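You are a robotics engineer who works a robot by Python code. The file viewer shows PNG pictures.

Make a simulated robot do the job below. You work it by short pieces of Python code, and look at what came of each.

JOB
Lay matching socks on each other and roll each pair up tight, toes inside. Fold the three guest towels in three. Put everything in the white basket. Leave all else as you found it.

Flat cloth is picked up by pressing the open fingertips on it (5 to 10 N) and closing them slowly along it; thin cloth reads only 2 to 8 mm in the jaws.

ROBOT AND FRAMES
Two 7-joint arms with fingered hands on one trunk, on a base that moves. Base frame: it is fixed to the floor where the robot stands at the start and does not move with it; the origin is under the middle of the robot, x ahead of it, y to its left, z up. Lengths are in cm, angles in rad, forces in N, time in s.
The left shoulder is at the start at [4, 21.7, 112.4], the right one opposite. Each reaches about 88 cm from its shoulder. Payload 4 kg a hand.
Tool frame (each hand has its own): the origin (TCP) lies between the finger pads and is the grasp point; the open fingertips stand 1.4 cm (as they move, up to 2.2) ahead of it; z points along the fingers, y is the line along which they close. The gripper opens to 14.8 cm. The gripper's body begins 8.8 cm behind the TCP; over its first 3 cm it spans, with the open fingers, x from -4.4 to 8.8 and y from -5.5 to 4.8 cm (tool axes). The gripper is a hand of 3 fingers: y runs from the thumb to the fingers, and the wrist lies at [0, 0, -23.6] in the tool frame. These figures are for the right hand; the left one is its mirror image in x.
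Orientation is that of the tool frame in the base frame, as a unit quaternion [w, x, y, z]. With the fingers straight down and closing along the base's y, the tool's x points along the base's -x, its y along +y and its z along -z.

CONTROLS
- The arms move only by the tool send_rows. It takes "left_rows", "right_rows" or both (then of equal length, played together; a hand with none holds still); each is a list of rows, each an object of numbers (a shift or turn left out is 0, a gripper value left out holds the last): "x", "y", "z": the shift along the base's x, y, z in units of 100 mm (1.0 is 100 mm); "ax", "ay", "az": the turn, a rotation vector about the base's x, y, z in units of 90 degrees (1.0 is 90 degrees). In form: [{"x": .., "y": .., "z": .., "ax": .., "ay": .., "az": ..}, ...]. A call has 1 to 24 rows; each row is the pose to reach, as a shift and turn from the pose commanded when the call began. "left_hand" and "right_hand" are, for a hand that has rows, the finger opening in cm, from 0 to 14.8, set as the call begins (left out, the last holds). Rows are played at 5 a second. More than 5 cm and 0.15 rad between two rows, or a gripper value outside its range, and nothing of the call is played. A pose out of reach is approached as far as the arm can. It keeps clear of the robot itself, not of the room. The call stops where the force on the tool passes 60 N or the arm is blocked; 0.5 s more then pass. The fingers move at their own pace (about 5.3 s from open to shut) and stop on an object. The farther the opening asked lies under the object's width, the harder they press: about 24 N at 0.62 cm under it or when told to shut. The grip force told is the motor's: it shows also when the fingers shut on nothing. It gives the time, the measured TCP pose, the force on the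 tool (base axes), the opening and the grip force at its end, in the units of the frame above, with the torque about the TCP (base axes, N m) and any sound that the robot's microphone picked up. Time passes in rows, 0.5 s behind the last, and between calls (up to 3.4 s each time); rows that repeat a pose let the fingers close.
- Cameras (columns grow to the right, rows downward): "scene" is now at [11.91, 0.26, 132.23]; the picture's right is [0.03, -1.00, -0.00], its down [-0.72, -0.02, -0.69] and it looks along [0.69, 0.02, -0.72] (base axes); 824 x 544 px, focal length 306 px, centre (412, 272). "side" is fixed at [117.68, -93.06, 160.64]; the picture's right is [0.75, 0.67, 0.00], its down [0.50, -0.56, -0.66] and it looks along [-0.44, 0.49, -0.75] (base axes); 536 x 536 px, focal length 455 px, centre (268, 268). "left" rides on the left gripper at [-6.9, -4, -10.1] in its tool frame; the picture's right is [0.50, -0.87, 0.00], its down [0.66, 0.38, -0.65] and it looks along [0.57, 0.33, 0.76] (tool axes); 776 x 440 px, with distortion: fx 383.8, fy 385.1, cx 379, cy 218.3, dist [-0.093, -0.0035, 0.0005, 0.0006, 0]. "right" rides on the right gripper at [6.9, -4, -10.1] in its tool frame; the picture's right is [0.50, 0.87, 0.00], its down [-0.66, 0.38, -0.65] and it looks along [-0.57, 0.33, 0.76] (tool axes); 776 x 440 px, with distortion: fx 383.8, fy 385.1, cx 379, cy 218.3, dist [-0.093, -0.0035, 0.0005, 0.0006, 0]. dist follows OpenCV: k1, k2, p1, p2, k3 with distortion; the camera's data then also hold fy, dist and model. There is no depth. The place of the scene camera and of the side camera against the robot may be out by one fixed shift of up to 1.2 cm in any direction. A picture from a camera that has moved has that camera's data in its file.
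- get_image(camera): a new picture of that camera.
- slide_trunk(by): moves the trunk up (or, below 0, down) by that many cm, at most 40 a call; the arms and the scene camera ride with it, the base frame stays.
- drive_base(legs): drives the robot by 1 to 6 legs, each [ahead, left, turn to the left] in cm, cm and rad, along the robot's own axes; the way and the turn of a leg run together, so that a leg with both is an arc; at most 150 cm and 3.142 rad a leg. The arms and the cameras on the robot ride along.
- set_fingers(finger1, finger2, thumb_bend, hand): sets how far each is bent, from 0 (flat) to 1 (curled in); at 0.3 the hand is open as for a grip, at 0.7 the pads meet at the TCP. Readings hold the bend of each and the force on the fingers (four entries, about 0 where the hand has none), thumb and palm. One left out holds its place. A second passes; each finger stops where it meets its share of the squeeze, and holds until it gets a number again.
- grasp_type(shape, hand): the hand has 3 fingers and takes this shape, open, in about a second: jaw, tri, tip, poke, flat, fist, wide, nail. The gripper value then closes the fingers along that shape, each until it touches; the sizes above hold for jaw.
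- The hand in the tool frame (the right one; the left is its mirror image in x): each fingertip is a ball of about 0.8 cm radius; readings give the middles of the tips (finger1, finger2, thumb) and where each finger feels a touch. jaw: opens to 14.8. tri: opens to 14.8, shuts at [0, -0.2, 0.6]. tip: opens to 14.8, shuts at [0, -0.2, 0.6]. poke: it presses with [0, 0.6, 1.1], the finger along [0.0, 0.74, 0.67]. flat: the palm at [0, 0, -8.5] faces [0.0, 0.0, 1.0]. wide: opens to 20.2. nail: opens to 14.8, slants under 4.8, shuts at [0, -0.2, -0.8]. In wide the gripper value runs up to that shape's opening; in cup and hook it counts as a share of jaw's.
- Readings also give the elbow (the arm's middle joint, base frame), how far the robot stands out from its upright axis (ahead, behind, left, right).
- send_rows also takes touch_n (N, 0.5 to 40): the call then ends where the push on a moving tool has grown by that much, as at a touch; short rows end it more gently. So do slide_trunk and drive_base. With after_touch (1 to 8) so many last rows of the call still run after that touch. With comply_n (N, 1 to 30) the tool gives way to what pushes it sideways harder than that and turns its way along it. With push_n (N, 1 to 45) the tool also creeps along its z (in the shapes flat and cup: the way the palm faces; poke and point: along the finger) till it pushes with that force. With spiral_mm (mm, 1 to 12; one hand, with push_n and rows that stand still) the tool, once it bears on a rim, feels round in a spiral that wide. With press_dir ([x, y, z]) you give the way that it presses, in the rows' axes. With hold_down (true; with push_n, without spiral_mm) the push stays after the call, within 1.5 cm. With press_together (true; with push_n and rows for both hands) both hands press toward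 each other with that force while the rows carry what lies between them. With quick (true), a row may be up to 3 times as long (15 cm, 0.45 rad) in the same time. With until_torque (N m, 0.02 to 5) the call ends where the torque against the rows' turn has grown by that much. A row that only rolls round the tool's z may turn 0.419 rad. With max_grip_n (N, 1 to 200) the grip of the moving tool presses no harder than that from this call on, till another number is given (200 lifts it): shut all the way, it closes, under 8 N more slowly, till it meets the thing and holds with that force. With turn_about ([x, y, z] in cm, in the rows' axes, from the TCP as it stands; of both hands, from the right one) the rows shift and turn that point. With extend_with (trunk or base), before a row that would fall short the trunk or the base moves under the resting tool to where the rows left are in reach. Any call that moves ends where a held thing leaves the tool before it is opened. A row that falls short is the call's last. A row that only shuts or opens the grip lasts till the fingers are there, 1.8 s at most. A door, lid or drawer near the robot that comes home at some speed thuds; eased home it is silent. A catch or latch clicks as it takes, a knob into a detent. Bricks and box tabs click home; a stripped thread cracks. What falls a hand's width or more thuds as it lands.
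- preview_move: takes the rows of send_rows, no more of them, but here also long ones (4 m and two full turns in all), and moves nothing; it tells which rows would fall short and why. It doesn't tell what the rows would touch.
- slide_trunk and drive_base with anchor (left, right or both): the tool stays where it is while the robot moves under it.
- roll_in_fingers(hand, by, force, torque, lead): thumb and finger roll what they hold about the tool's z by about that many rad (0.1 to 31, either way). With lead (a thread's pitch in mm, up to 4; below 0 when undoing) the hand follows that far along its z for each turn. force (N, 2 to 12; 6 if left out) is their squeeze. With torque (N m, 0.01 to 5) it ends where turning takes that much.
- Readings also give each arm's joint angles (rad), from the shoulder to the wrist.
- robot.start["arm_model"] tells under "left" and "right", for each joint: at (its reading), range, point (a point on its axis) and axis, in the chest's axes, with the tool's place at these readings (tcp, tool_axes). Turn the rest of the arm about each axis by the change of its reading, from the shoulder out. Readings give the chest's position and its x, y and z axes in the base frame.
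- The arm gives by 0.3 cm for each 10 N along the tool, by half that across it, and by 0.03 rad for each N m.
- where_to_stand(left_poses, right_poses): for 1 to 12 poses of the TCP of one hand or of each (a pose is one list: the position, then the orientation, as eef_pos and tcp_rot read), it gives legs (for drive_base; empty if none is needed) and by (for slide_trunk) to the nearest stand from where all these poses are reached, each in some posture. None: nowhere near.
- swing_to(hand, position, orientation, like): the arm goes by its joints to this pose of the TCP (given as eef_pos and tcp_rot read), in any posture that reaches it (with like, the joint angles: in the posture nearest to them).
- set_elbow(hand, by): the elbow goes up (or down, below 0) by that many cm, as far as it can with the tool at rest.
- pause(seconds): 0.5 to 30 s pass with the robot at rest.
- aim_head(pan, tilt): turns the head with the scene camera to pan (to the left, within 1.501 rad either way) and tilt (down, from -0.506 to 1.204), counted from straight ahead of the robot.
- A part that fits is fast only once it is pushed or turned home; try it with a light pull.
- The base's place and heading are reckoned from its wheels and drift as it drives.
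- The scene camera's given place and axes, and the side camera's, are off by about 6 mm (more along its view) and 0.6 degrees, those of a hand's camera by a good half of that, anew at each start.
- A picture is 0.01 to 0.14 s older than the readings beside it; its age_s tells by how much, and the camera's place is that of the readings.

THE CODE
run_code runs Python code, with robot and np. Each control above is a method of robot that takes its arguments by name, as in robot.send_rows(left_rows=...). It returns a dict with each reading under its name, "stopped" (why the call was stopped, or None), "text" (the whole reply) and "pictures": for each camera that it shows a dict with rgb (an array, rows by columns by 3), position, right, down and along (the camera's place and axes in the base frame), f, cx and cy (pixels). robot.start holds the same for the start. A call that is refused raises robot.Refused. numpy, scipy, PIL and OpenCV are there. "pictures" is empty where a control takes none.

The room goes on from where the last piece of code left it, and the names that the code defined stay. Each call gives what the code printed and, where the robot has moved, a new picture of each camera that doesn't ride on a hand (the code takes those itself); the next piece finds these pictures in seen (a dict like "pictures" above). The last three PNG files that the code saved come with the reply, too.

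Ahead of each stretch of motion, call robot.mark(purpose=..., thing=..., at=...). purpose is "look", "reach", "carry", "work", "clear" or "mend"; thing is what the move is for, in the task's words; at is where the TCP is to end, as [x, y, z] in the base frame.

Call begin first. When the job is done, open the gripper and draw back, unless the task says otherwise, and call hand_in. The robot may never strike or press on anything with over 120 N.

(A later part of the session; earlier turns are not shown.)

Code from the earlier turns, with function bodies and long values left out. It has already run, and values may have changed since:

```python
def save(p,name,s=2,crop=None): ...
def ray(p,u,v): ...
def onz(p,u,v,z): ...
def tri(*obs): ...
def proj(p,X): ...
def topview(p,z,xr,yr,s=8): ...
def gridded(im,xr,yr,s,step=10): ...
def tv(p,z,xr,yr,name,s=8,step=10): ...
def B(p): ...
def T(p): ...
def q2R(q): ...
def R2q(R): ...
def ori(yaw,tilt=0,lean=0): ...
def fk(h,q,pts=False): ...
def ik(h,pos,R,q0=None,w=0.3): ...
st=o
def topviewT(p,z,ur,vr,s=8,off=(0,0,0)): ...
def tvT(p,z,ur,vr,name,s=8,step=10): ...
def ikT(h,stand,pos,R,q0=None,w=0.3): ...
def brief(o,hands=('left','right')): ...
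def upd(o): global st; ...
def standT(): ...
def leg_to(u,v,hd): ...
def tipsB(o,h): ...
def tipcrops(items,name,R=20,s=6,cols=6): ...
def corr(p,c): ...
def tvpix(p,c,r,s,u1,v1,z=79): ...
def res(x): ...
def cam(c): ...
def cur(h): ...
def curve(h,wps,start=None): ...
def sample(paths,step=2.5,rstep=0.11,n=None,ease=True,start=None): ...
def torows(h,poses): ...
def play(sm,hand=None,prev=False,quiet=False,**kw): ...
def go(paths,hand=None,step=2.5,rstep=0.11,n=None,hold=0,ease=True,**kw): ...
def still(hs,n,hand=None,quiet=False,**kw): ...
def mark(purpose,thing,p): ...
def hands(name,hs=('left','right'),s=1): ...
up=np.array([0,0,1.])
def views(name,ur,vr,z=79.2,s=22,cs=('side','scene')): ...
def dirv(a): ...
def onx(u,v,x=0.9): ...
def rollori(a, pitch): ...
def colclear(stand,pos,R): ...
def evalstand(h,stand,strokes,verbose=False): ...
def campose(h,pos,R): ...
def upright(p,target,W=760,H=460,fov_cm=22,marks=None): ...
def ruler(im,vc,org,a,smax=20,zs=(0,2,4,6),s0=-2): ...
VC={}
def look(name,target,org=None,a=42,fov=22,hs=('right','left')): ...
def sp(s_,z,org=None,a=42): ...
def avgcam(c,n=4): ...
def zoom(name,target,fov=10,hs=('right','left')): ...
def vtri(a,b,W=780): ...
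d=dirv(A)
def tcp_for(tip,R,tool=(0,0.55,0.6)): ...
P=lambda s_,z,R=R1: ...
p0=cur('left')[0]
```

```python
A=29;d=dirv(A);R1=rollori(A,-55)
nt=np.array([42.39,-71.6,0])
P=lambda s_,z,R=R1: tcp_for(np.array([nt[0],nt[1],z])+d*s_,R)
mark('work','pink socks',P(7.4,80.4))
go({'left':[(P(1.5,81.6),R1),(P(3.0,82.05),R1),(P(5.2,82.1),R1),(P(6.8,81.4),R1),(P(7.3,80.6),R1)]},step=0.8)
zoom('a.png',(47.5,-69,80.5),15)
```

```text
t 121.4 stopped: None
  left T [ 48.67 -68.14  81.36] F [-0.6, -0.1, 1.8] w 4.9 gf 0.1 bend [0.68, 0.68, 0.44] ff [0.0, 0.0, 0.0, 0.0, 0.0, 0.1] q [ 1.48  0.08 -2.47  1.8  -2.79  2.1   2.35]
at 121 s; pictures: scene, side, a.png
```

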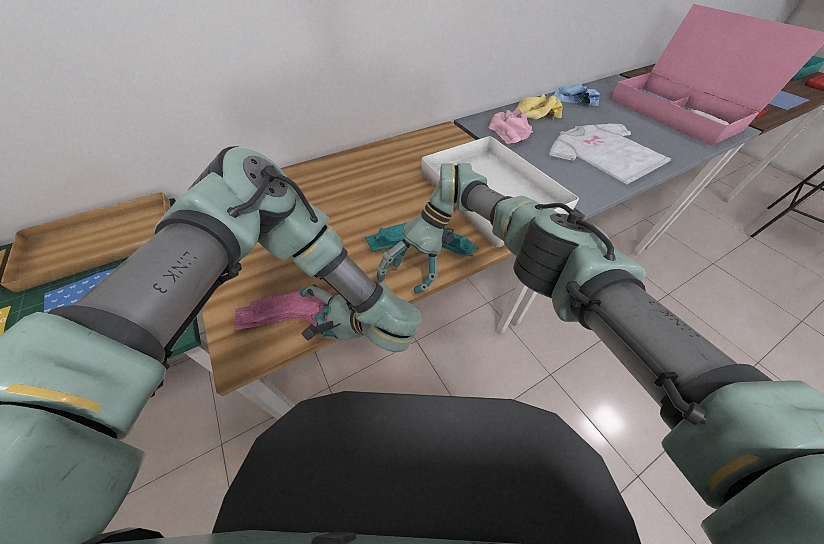

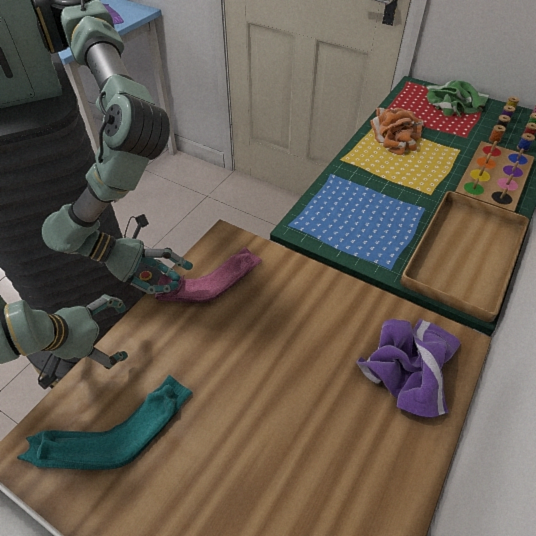

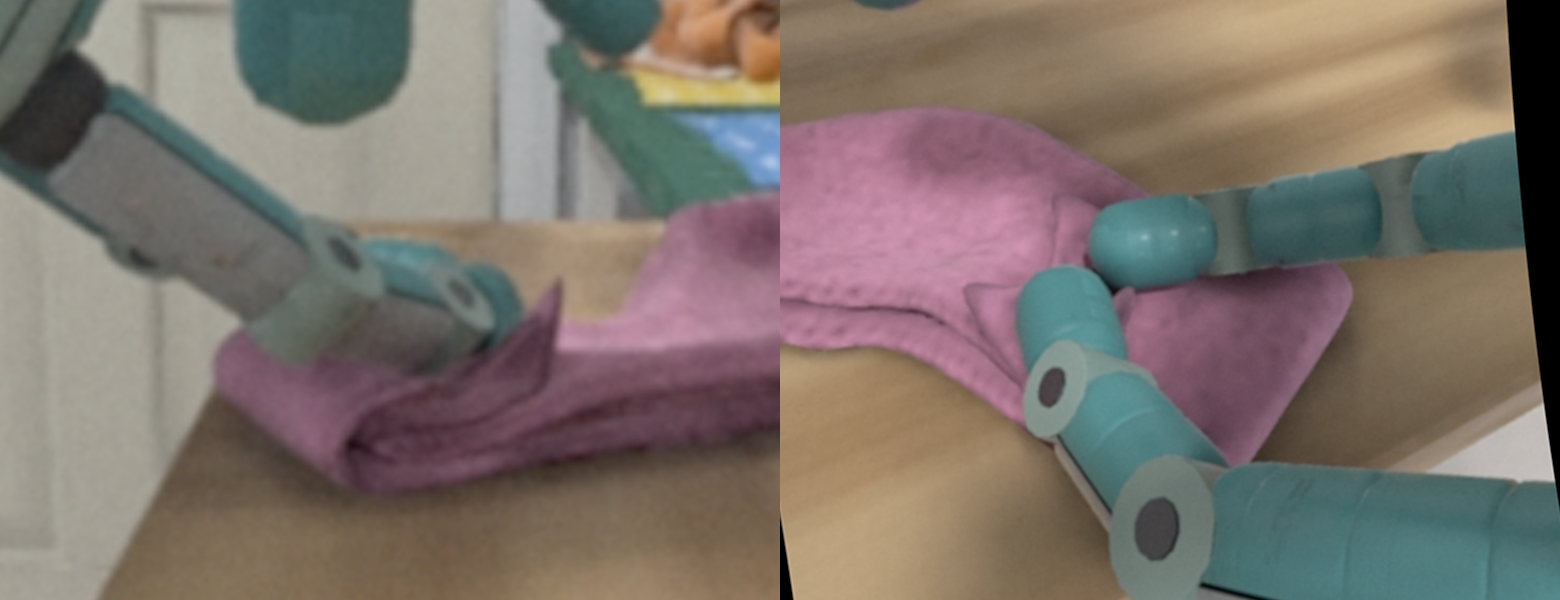

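```python
mark('work','pink socks',P(7.3,79.6))
go({'left':[(P(7.3,79.4),R1)]},step=0.3,ease=False,touch_n=4)
R0_=rollori(A,0)
mark('reach','pink socks',P(1.7,82.8,R0_))
go({'left':[(P(7.4,81.8),R1),(P(5.5,83.6,rollori(A,-35)),rollori(A,-35)),(P(1.7,83.0,R0_),R0_)]},step=1.5,rstep=0.13)
upd(robot.set_fingers(hand='left',finger1=0.67,finger2=0.67,thumb_bend=0.29))
print(T(tipsB(st,'left')).round(2))
zoom('a.png',(47.5,-69,80.5),16)
```

```text
t 122.7 stopped: None
  left T [ 48.62 -68.13  80.29] F [-0.3, -0.1, 4.0] w 4.83 gf 0.0 bend [0.68, 0.69, 0.44] ff [0.1, 0.0, 0.0, 0.0, 0.0, 0.0] q [ 1.46  0.07 -2.47  1.77 -2.8   2.09  2.35]
t 125.4 stopped: None
  left T [ 44.42 -70.45  83.54] F [0.2, -0.4, -0.5] w 4.9 gf 0.0 bend [0.68, 0.68, 0.44] ff [0.1, 0.1, 0.0, 0.0, 0.0, 0.0] q [ 1.43  0.68 -1.88  1.94 -2.26  1.48  1.97]
[[ 43.27 -69.71  82.91]
 [ 44.37 -71.77  82.97]
 [ 50.34 -67.1   82.69]]
at 127 s; pictures: scene, side, a.png
```

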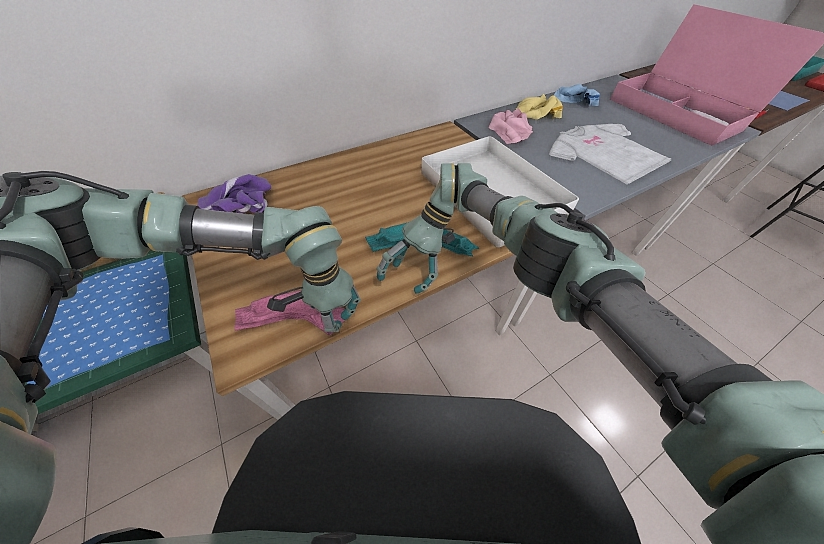

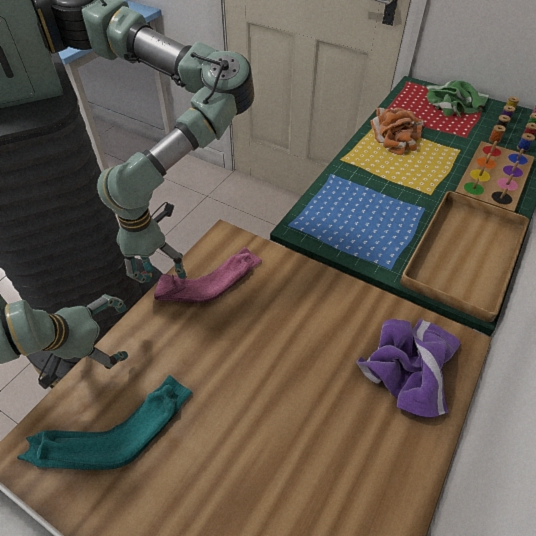

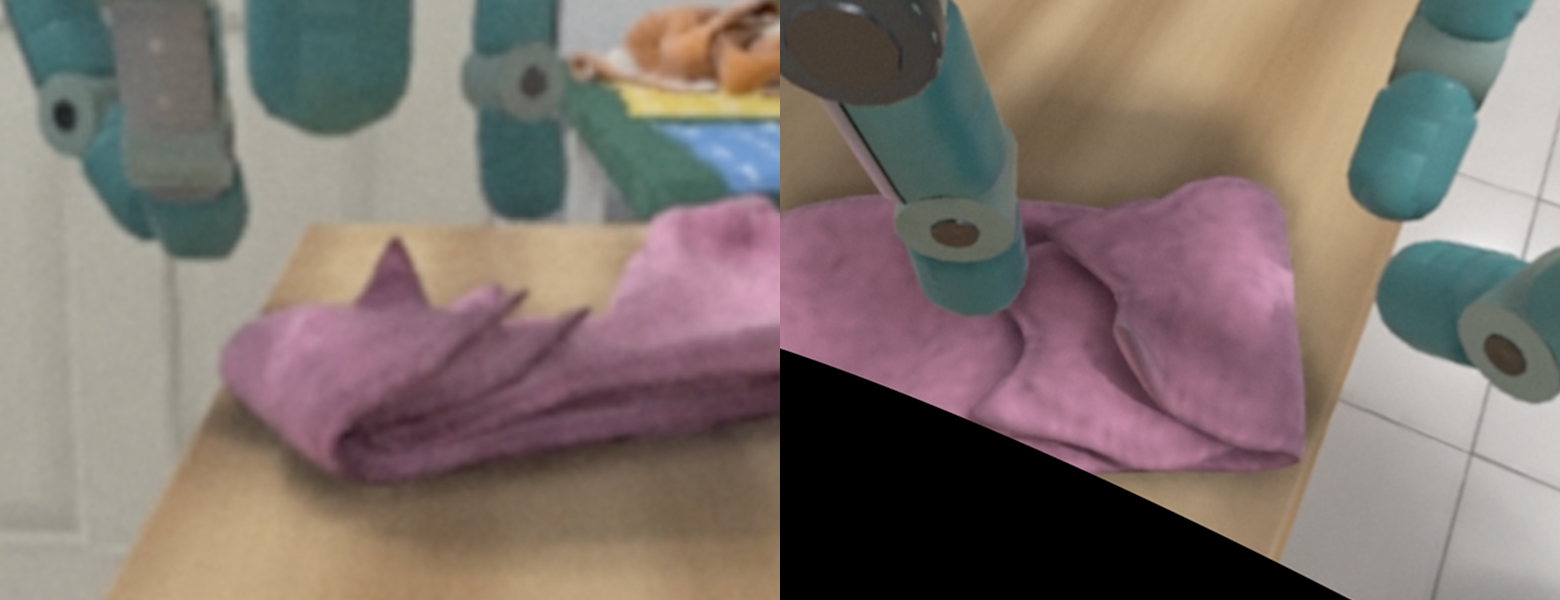

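```python
def sl(X,org,a):
    X=np.array(X);r=X[:2]-np.array(org[:2]);return (round(float(r@dirv(a)[:2]),2),round(float(r@dirv(a+90)[:2]),2),round(float(X[2]),2))
for n,a,b in [('crease R',(335,455),(1255,185)),('crease L',(222,362),(1305,455)),('low hornR',(528,290),(1048,226)),('low hornL',(395,238),(1122,325)),('up hornL',(497,287),(975,410))]:
    X,e=vtri(a,b);print(n,X,e,sl(X,nt,A))
def pz(h,u,v,z,W=780): return T(onz(VC[h],u-(W if h=='left' else 0),v,z)).round(2)
print('low notch',sl(pz('left',1115,300,80.6),nt,A),'up notch',sl(pz('left',1025,345,80.0),nt,A),'crease mid',sl(pz('left',1295,310,79.3),nt,A))
```

```text
crease R [ 46.99 -73.74  78.77] [0.3, 0.3] (2.99, -4.1, 78.77)
crease L [ 43.81 -67.66  78.8 ] [0.0, 0.0] (3.15, 2.76, 78.8)
low hornR [ 50.39 -69.36  80.85] [0.1, 0.1] (8.08, -1.92, 80.85)
low hornL [ 47.7  -67.63  81.58] [0.15, 0.15] (6.57, 0.9, 81.58)
up hornL [ 49.93 -65.4   80.07] [0.12, 0.12] (9.6, 1.77, 80.07)
low notch (6.85, -0.24, 80.6) up notch (8.77, 0.35, 80.0) crease mid (2.93, -0.37, 79.3)
at 127 s; pictures: none, as the robot has not moved
```

```python
def P(s_,z,R,lat=0,org=None,a=None,tool=(0,0.6,0.6)):
    org=nt if org is None else org;a=A if a is None else a
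    return tcp_for(np.array([org[0],org[1],z])+dirv(a)*s_+dirv(a+90)*lat,R,tool)
def tips(h='left'): return [sl(X,nt,A) for X in T(tipsB(st,h))]
R2=rollori(A,-8)
mark('reach','pink socks',P(1.7,79.1,R2,-0.2))
go({'left':[(P(1.6,81,rollori(A,-5),-0.2),rollori(A,-5)),(P(1.6,79.1,R2,-0.2),R2)]},step=0.8)
print(tips())
zoom('a.png',(47.5,-69,80.5),16)
```

```text
t 128.7 stopped: None
  left T [ 44.34 -70.78  79.78] F [-0.3, -0.6, 0.6] w 8.19 gf 0.0 bend [0.67, 0.67, 0.31] ff [0.0, 0.0, 0.1, 0.0, 0.0, 0.1] q [ 1.39  0.58 -1.96  1.91 -2.44  1.53  2.09]
[(1.54, 0.97, 79.08), (1.49, -1.37, 79.13), (11.05, -0.25, 80.65)]
at 129 s; pictures: scene, side, a.png
```

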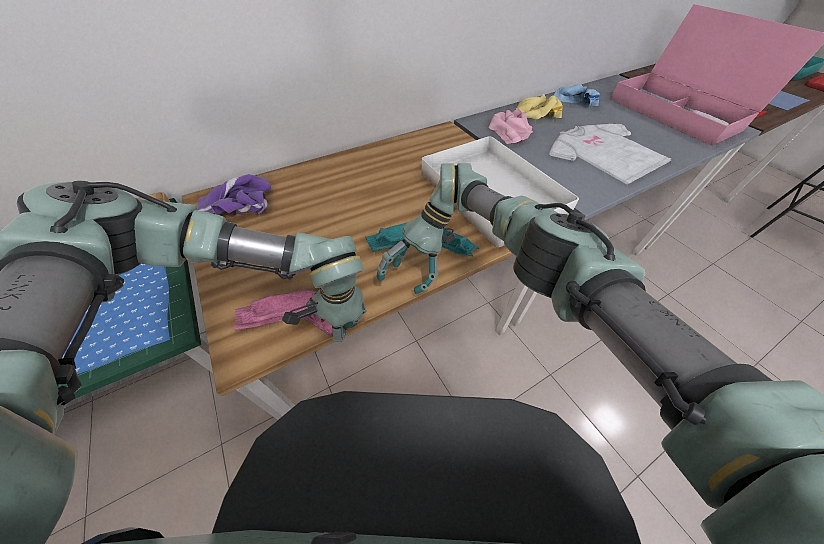

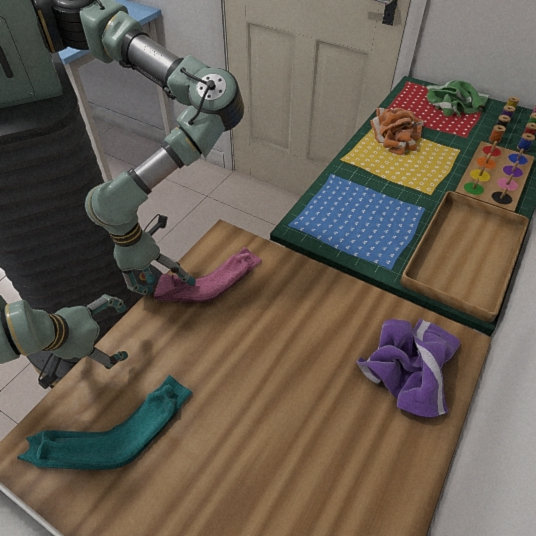

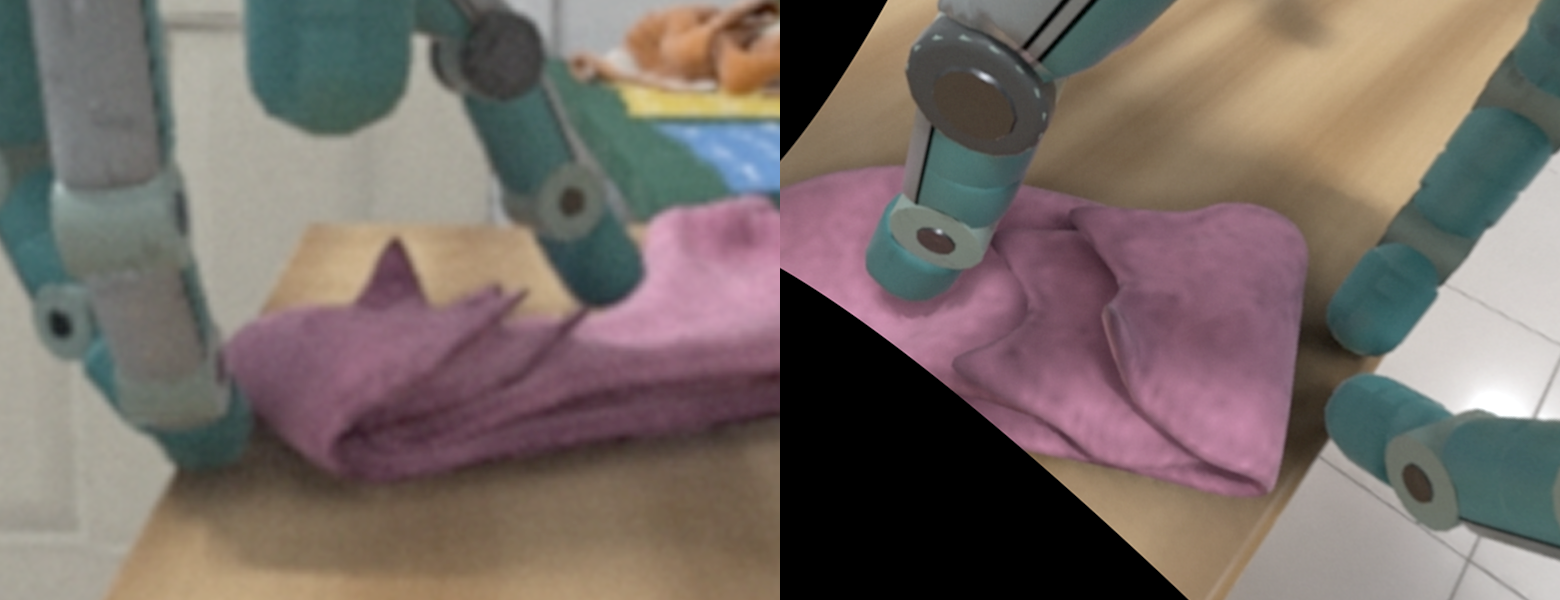

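```python
R2=rollori(A,-10)
mark('work','pink socks',P(2.1,79.1,R2,-0.2))
upd(robot.set_fingers(hand='left',thumb_bend=0.46))
go({'left':[(P(2.15,79.1,R2,-0.2),R2)]},n=6,ease=False,hold=1)
print(tips())
zoom('a.png',(47.5,-69,80.5),16)
```

```text
t 131.9 stopped: None
  left T [ 44.69 -70.49  79.79] F [-0.7, -1.1, 0.0] w 4.56 gf 0.1 bend [0.67, 0.67, 0.46] ff [0.0, 0.1, 0.0, 0.0, 0.0, 0.0] q [ 1.4   0.56 -1.99  1.92 -2.46  1.54  2.12]
[(2.01, 1.06, 79.07), (1.97, -1.28, 79.12), (7.89, -0.14, 80.17)]
at 132 s; pictures: scene, side, a.png
```

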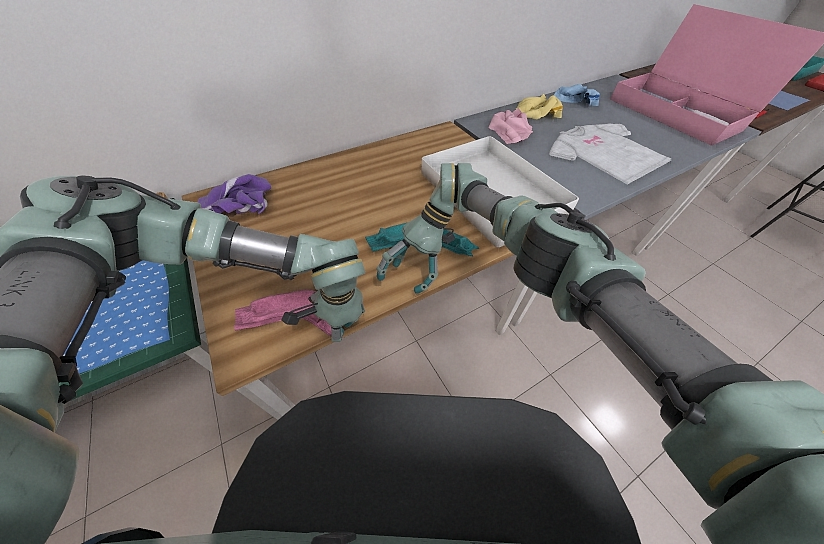

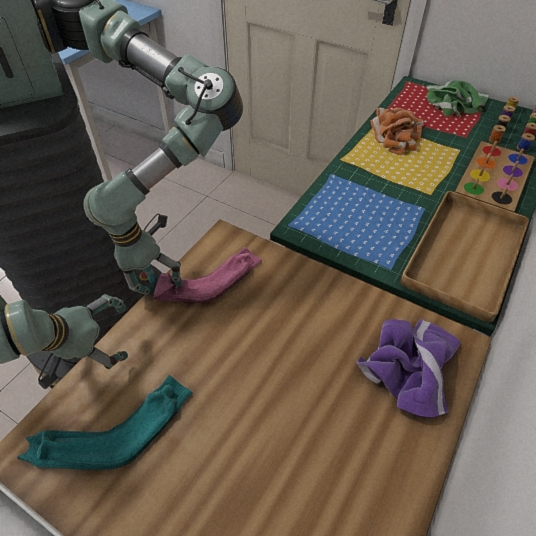

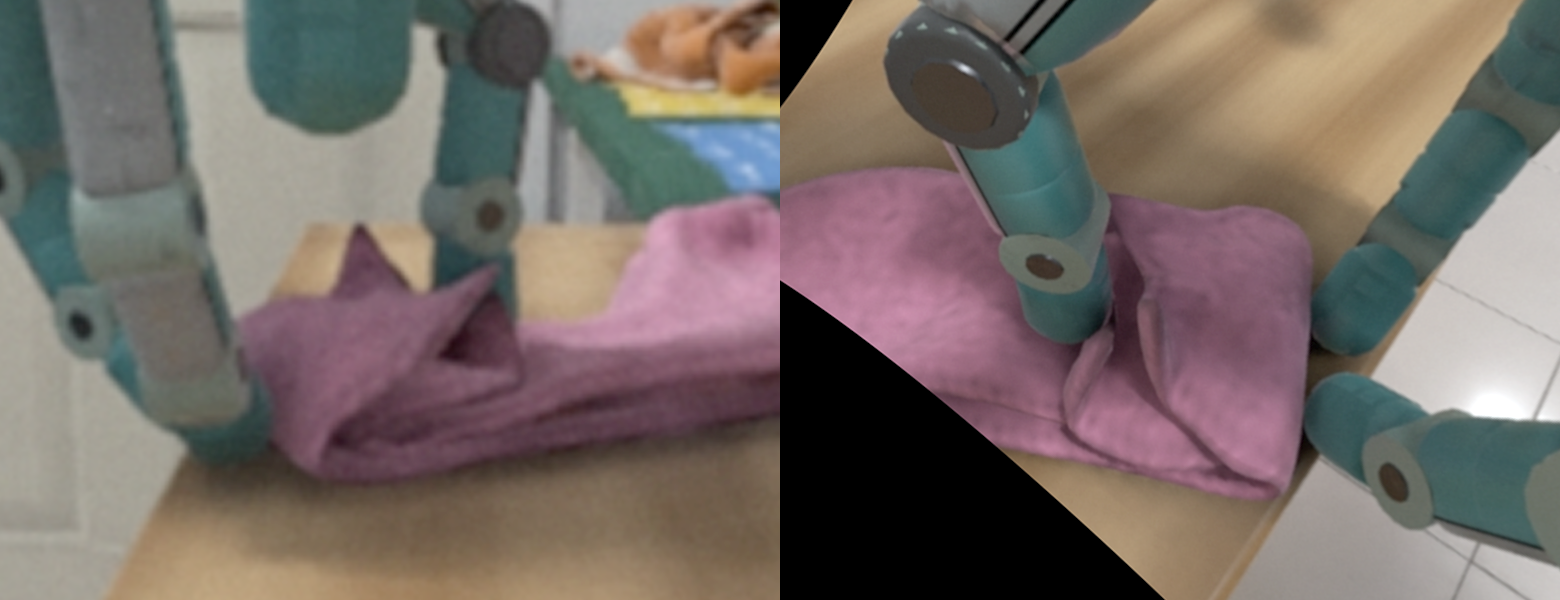

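```python
mark('work','pink socks',(47,-69.3,83.5))
upd(robot.set_fingers(hand='left',thumb_bend=0.52))
tp=np.array(st['left_fingertips']);thT=tp[2];print(tips())
wps=[]
for pt,s_,z in [(5,7.0,80.15),(22,7.1,80.15),(38,7.3,80.2),(52,7.5,80.3)]:
    R=rollori(A,pt);wps.append((P(s_,z,R,-0.2,tool=thT),R))
r=go({'left':wps},prev=True,rstep=0.1)
if 'every row' in r['text']:
    go({'left':wps},rstep=0.1,step=1.0);print(tips())
    zoom('a.png',(48,-68.5,81),16)
```

```text
[(2.06, 1.05, 79.07), (2.01, -1.29, 79.12), (6.79, -0.06, 79.86)]
13 rows; every row is in reach
left fingertips at the last pose, as now bent (base frame): [[57.7, -59.1, 84.1], [59.1, -60.9, 84.2], [60.7, -58.1, 80.4]]
t 136.1 stopped: None
  left T [ 47.35 -69.26  83.97] F [-0.3, -0.3, -1.2] w 3.4 gf 0.1 bend [0.67, 0.67, 0.52] ff [0.1, 0.0, 0.1, 0.0, 0.0, 0.0] q [ 1.14  0.78 -1.58  1.19 -1.3   1.62  0.74]
[(4.58, 0.84, 84.1), (4.6, -1.5, 84.17), (7.52, -0.28, 80.3)]
at 136 s; pictures: scene, side, a.png
```

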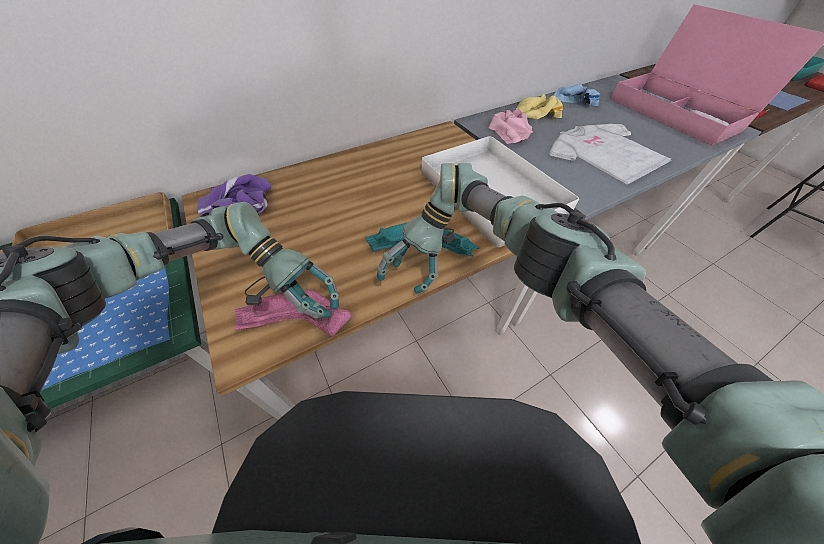

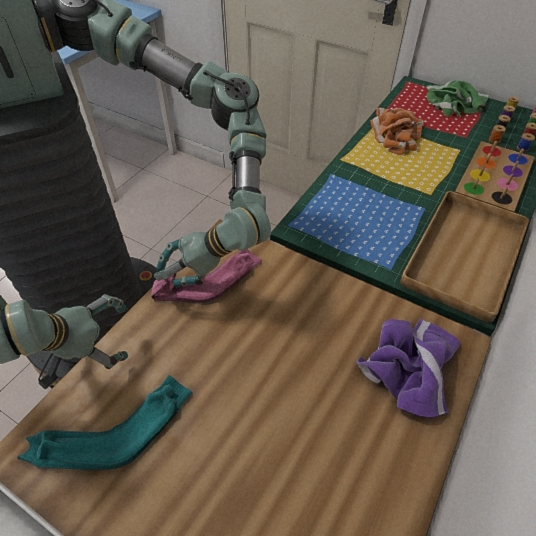

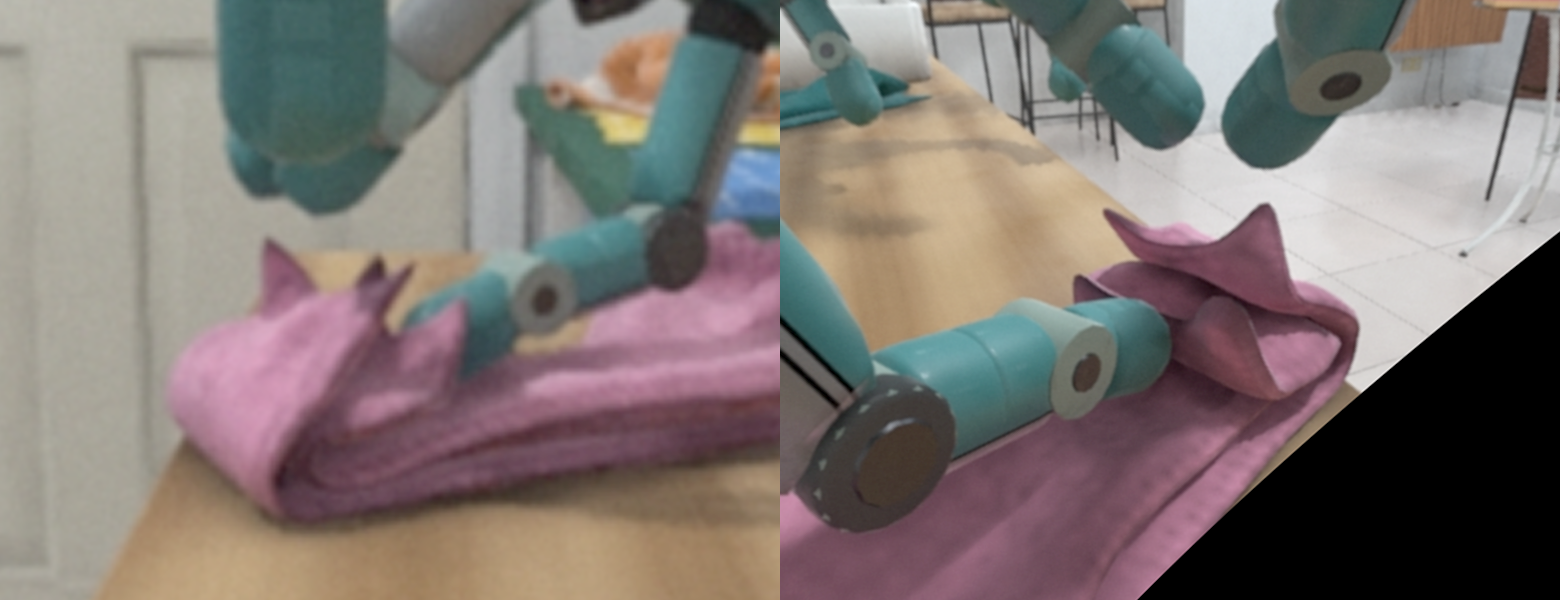

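```python
for n,a,b in [('low hornR',(412,262),(1105,210)),('low hornL',(268,238),(1268,205)),('notch',(335,292),(1195,245)),('crease L',(170,385),(1358,335))]:
    X,e=vtri(a,b);print(n,X,e,sl(X,nt,A))
print(sl(pz('right',275,500,78.6),nt,A))
```

```text
low hornR [ 48.44 -70.87  82.22] [0.02, 0.02] (5.65, -2.29, 82.22)
low hornL [ 45.49 -68.9   82.42] [0.1, 0.1] (4.02, 0.86, 82.42)
notch [ 46.86 -69.67  81.47] [0.1, 0.1] (4.85, -0.48, 81.47)
crease L [ 43.27 -67.89  79.09] [0.09, 0.09] (2.57, 2.82, 79.09)
(2.04, -3.99, 78.6)
at 136 s; pictures: none, as the robot has not moved
```

```python
def stroke(lst,lat=0,tool=(0,0.6,0.6)):
    return [(P(s_,z,rollori(A,pt),lat,tool=tool),rollori(A,pt)) for s_,z,pt in lst]
mark('reach','pink socks',P(2,79,rollori(A,-50),-0.5))
go({'left':stroke([(5.6,85.6,38),(2.2,84.6,-10),(-0.9,81.8,-44),(-1.0,79.5,-50)],-0.5)},step=1.8,rstep=0.13,quiet=True)
upd(robot.set_fingers(hand='left',finger1=0.68,finger2=0.68,thumb_bend=0.57))
go({'left':stroke([(0,78.98,-50),(2.0,78.96,-50)],-0.5)},step=0.6);print(tips())
zoom('a.png',(46,-70,80.5),14)
```

```text
t 143.0 stopped: None
  left T [ 44.32 -71.06  79.76] F [-1.0, -0.4, 1.5] w 2.62 gf 0.2 bend [0.68, 0.68, 0.56] ff [0.0, 0.1, 0.1, 0.0, 0.0, 0.0] q [ 1.45  0.   -2.42  1.78 -2.71  2.06  2.4 ]
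[(1.95, 0.52, 78.96), (2.07, -1.44, 78.91), (4.64, -0.46, 82.02)]
at 143 s; pictures: scene, side, a.png
```

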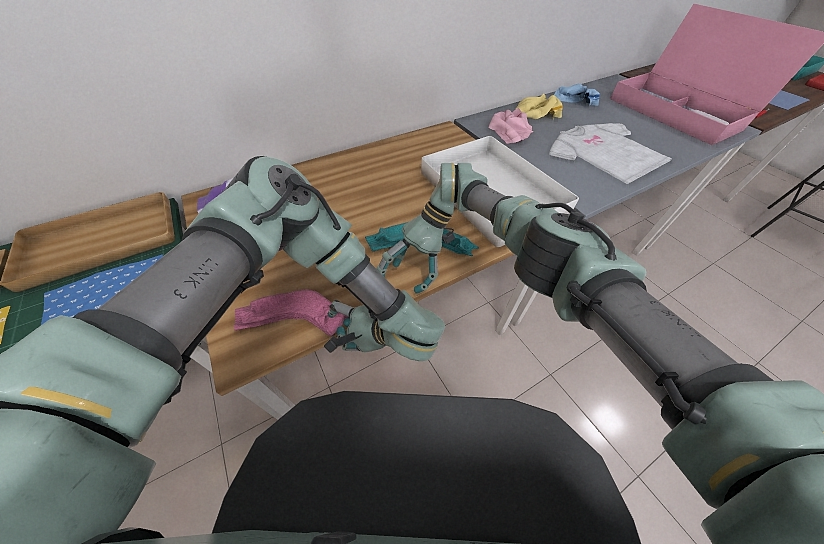

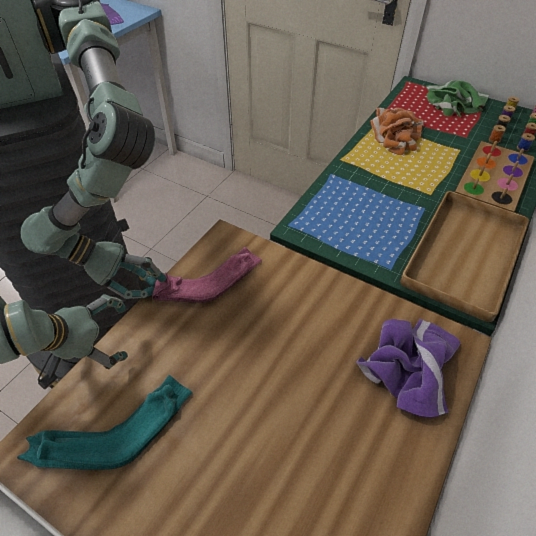

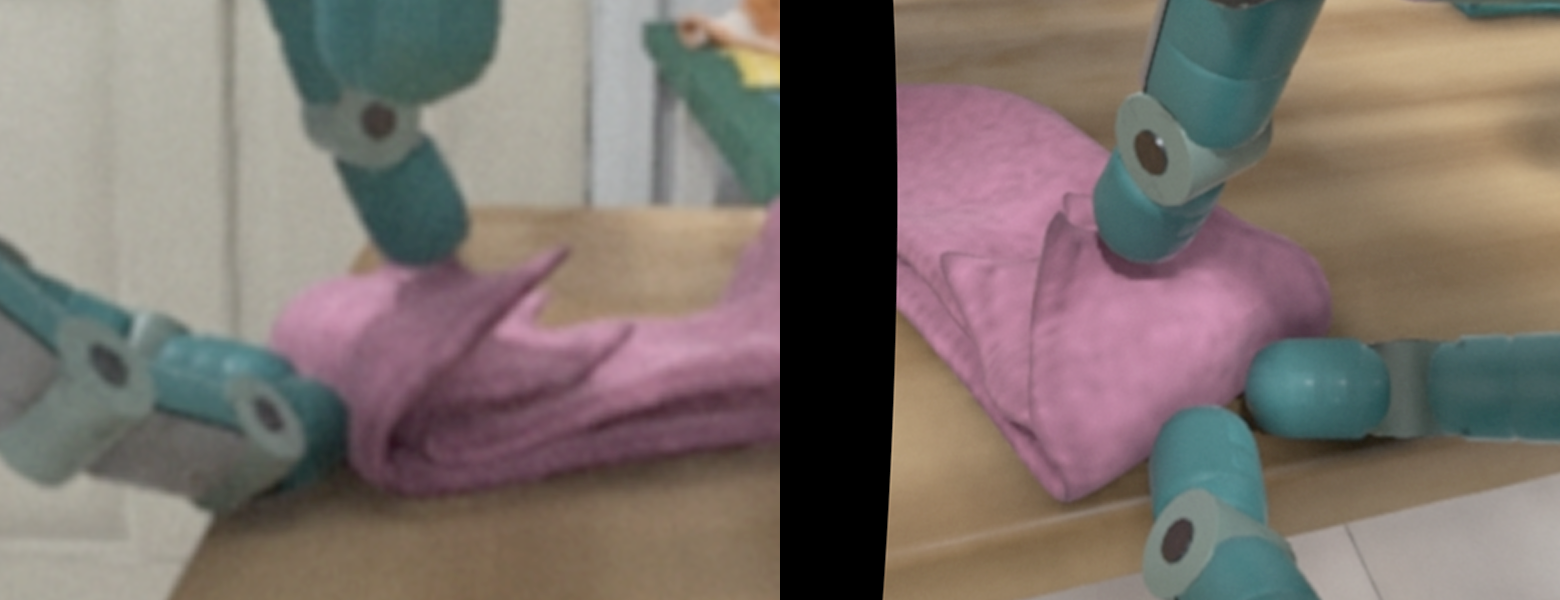

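```python
mark('reach','pink socks',P(2.6,79,rollori(A,-50),-0.5))
go({'left':stroke([(2.7,78.98,-48)],-0.5)},n=3,ease=False,quiet=True)
upd(robot.set_fingers(hand='left',thumb_bend=0.645));brief(st,('left',));print(tips())
zoom('a.png',(46,-70,80.5),14)
```

```text
t 144.9 stopped: None
  left T [ 44.9  -70.76  79.85] F [-1.0, -0.5, 1.2] w 1.22 gf 0.1 bend [0.68, 0.68, 0.64] ff [0.0, 0.0, 0.0, 0.0, 0.0, 0.0] q [ 1.46  0.04 -2.4   1.8  -2.71  2.03  2.39]
[(2.57, 0.5, 79.05), (2.71, -1.46, 78.99), (4.33, -0.41, 80.93)]
at 145 s; pictures: scene, side, a.png
```

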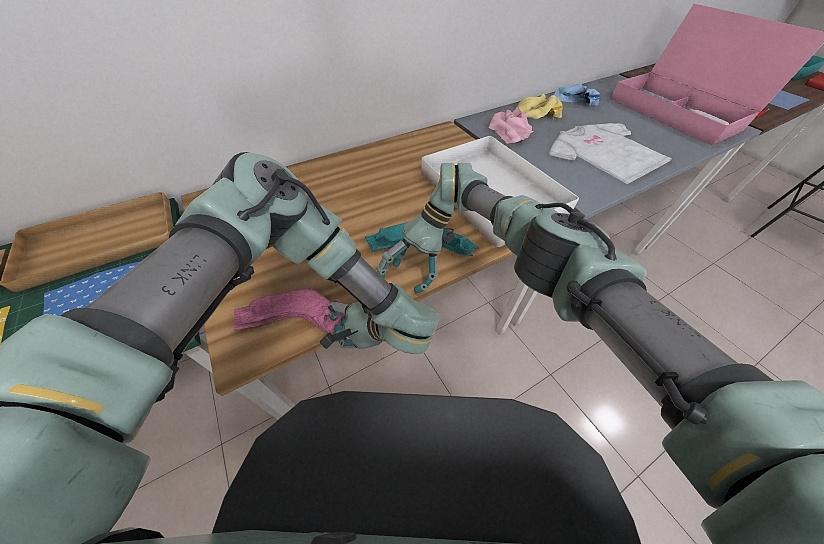

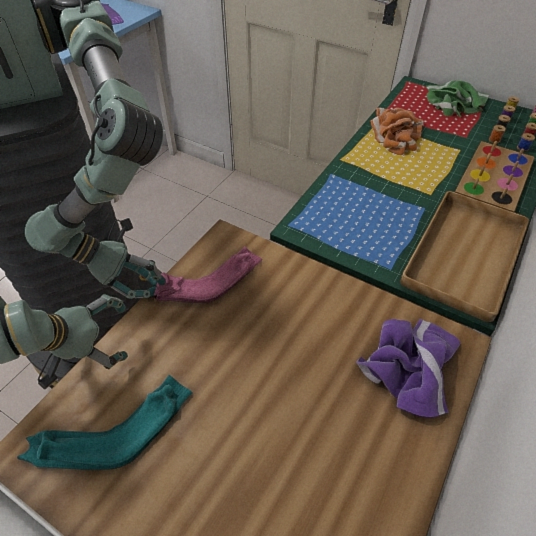

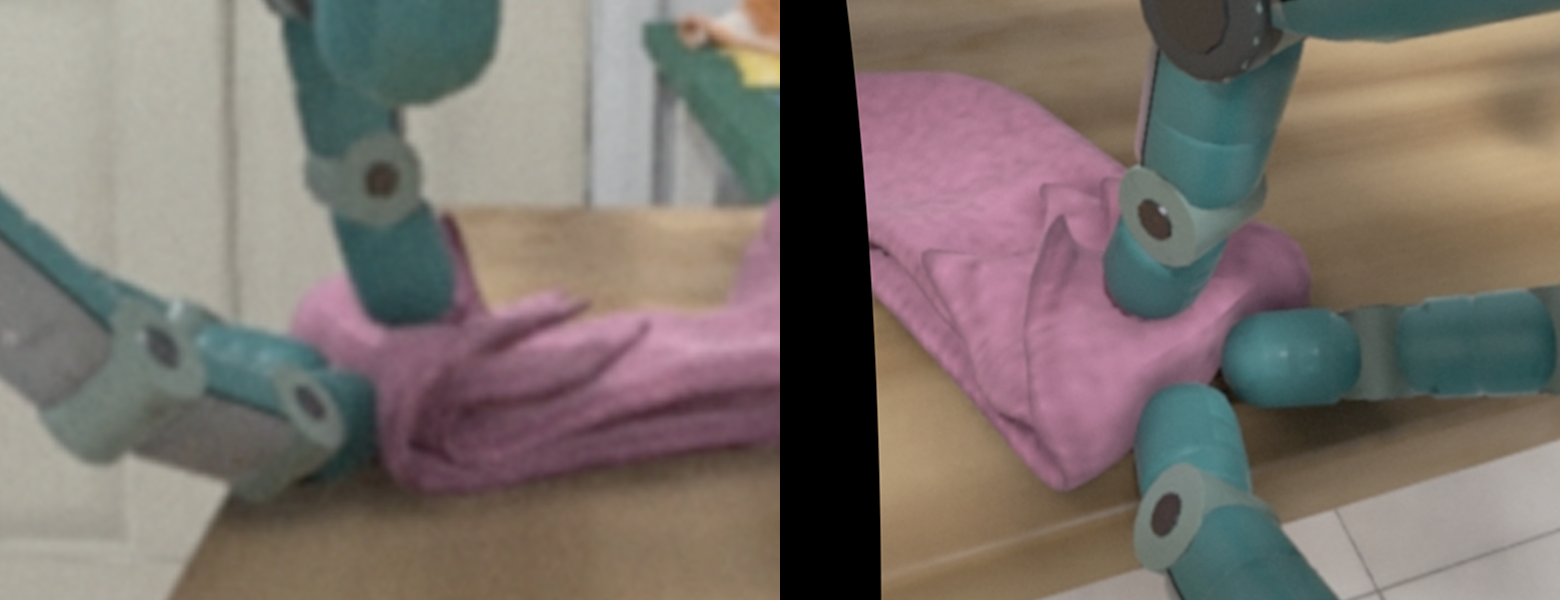

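```python
upd(robot.set_fingers(hand='left',thumb_bend=0.675));print(tips(),st['left_finger forces'])
PC=(0,-0.35,0.6)
mark('work','pink socks',P(8.9,82,rollori(A,52),-0.5,tool=PC))
go({'left':stroke([(3.8,80.9,-35),(4.7,82.0,-15),(6.0,82.7,8),(7.5,82.7,30),(8.7,82.2,50)],-0.5,tool=PC)},step=1.0,rstep=0.11);print(tips())
zoom('a.png',(48.5,-68.5,81),15)
```

```text
[(2.56, 0.5, 79.05), (2.7, -1.46, 78.99), (3.98, -0.49, 80.49)] [0.0, 0.0, 0.0, 0.1, 0.0, 0.0]
t 148.6 stopped: stopped in row 12 (left hand): the held thing left the tool; the commanded pose is now the measured one
  left T [ 48.18 -68.96  83.33] F [-0.3, -1.1, -0.9] w 0.75 gf 0.0 bend [0.68, 0.68, 0.67] ff [0.0, 0.1, 0.1, 0.0, 0.1, 0.0] q [ 1.4   0.8  -1.83  1.71 -1.87  1.3   1.57]
[(5.62, 0.49, 82.99), (5.62, -1.47, 82.86), (7.54, -0.52, 82.39)]
at 149 s; pictures: scene, side, a.png
```

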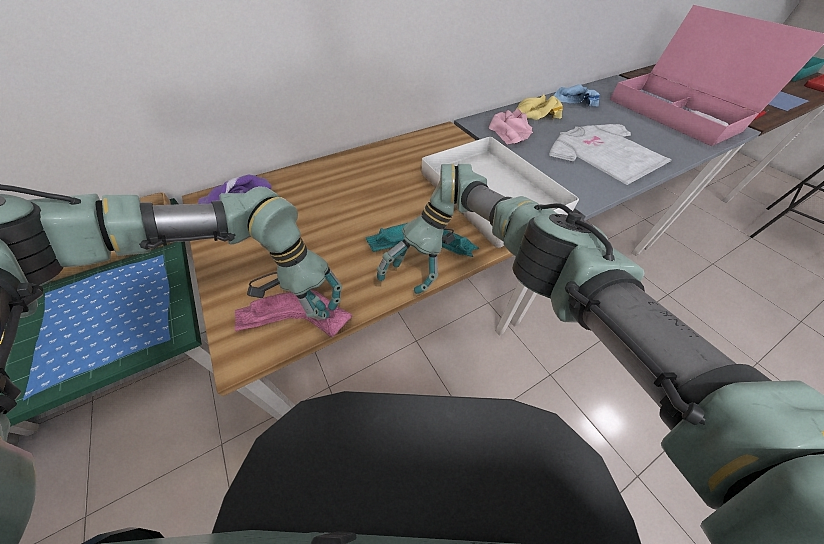

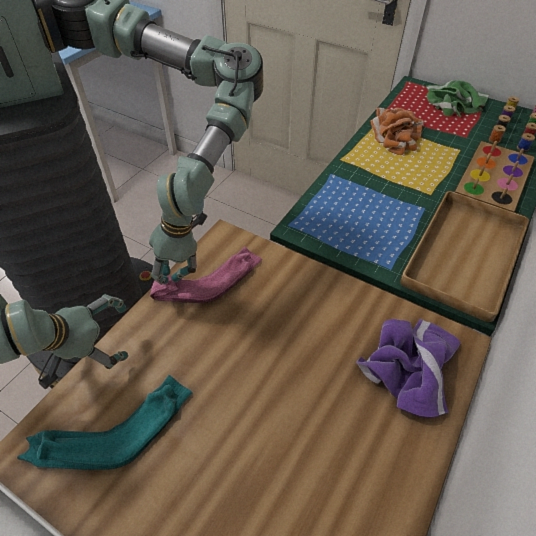

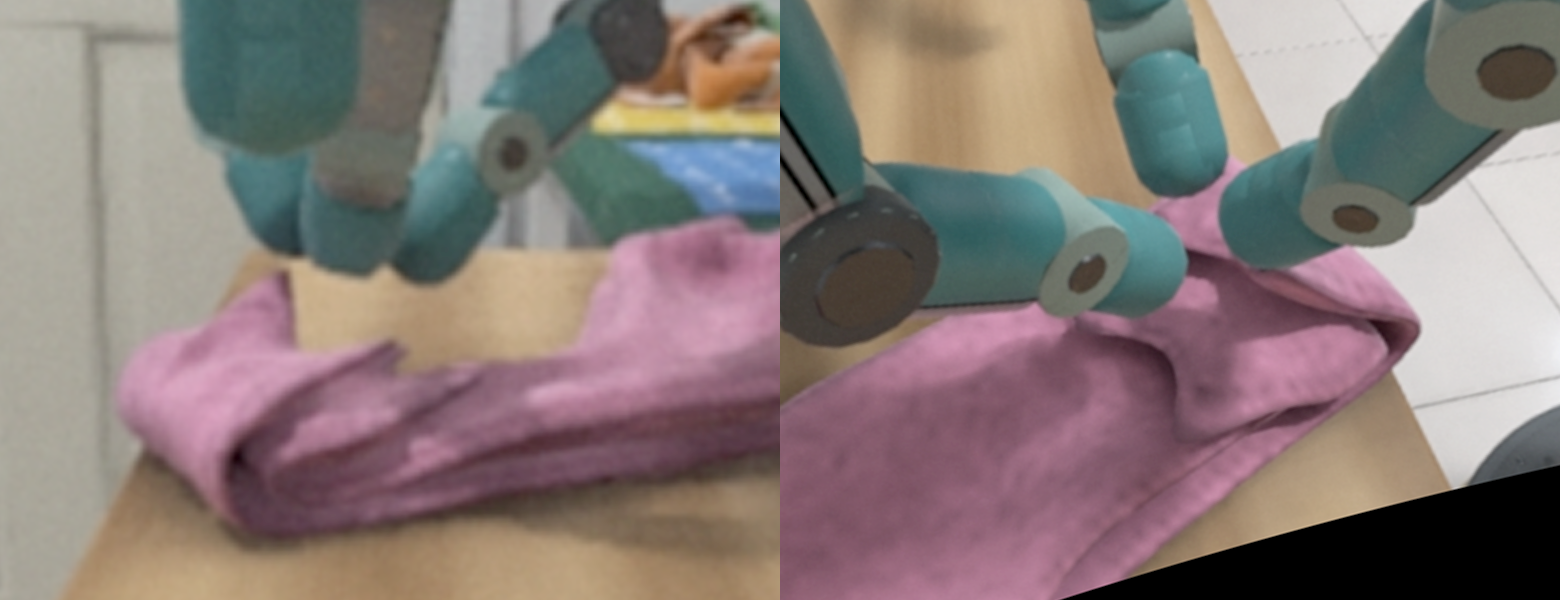

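```python
mark('mend','pink socks',P(1,82.5,rollori(A,-11),-0.5))
go({'left':stroke([(3.5,84.0,3),(0.9,83.4,-11)],-0.5)},step=1.2,rstep=0.12,quiet=True)
upd(robot.set_fingers(hand='left',finger1=0.68,finger2=0.68,thumb_bend=0.545));print(tips())
zoom('a.png',(46.5,-69.5,80.5),15)
```

```text
[(0.7, 0.43, 83.49), (0.78, -1.53, 83.38), (5.0, -0.56, 84.28)]
at 152 s; pictures: scene, side, a.png
```

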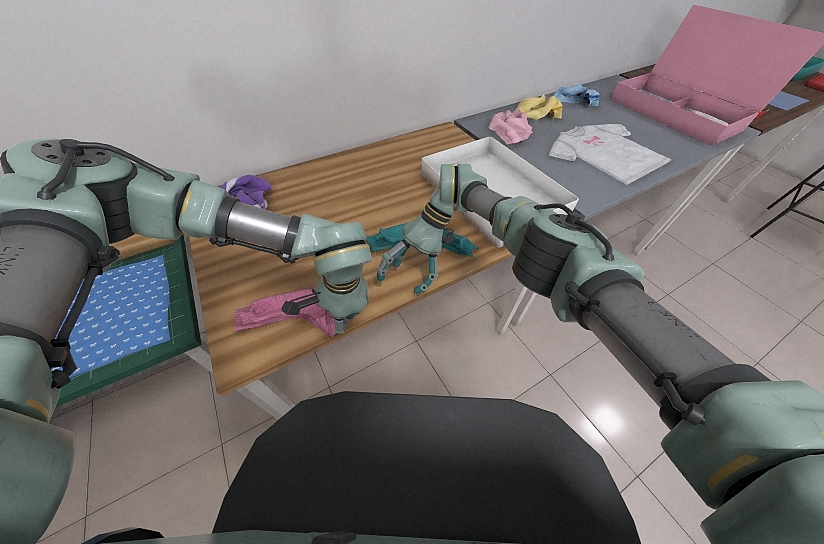

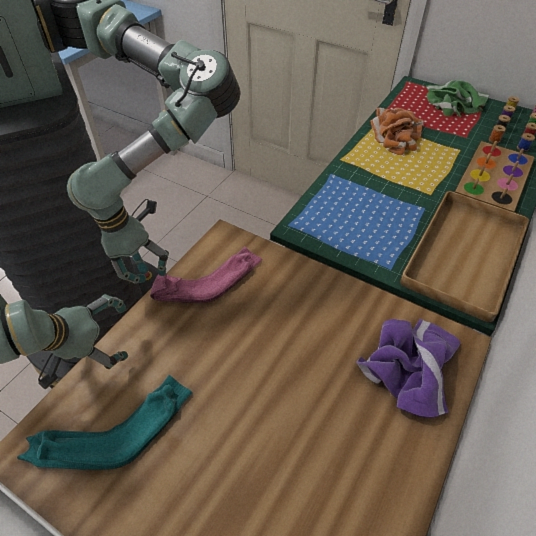

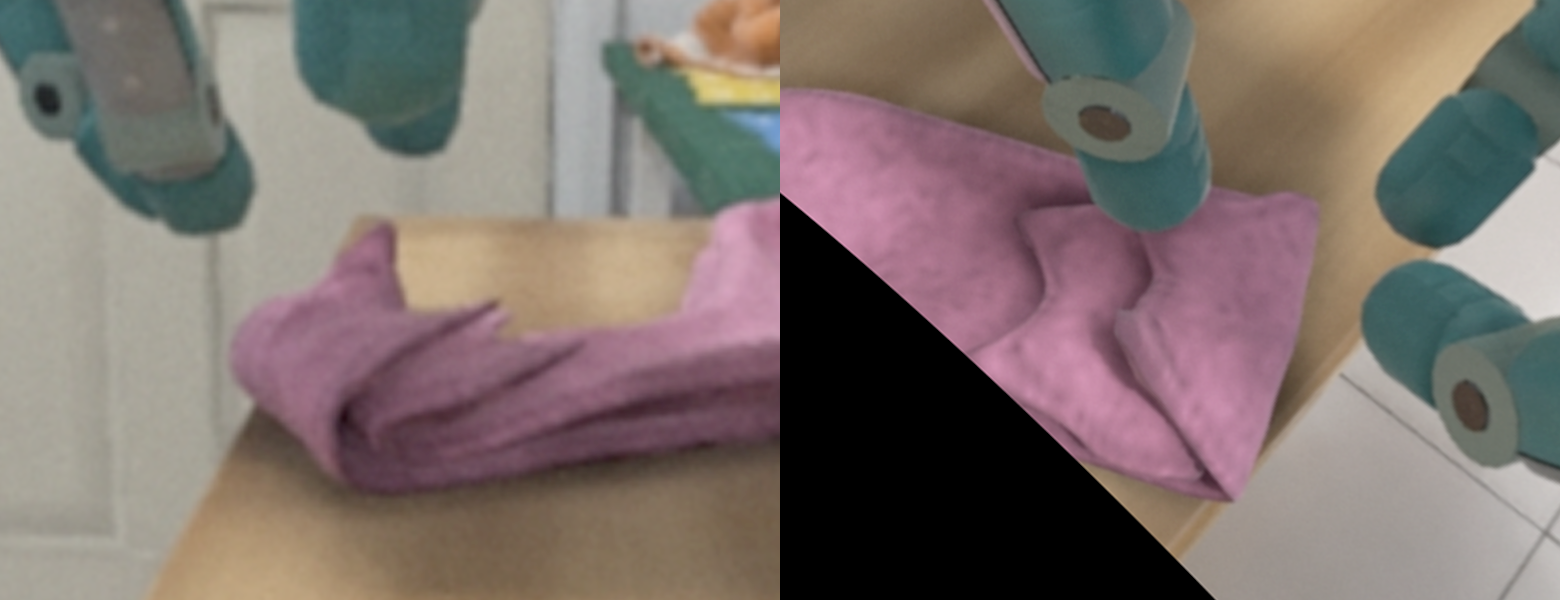

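```python
ln=sl(pz('left',1148,285,80.6),nt,A);print('low notch',ln,'up notch',sl(pz('left',1045,290,80.0),nt,A),'crease mid',sl(pz('left',1295,340,79.5),nt,A))
thT=np.array(st['left_fingertips'])[2]
sT=ln[0]-0.1
mark('reach','pink socks',P(sT,79.75,rollori(A,-10),-0.5,tool=thT))
go({'left':stroke([(sT-0.3,82,-11),(sT,80.6,-10),(sT,79.72,-10)],-0.5,tool=thT)},step=0.7);print(tips())
zoom('a.png',(46.5,-69.5,80.5),15)
```

```text
low notch (5.09, -0.33, 80.6) up notch (7.15, -0.05, 80.0) crease mid (2.07, -0.28, 79.5)
t 154.6 stopped: None
  left T [ 43.66 -71.44  79.66] F [-0.5, -0.4, 1.0] w 2.96 gf 0.0 bend [0.68, 0.68, 0.54] ff [0.0, 0.0, 0.1, 0.0, 0.1, 0.0] q [ 1.42  0.51 -2.03  1.91 -2.44  1.52  2.17]
[(0.67, 0.51, 79.05), (0.74, -1.45, 78.92), (4.97, -0.48, 79.8)]
at 155 s; pictures: scene, side, a.png
```

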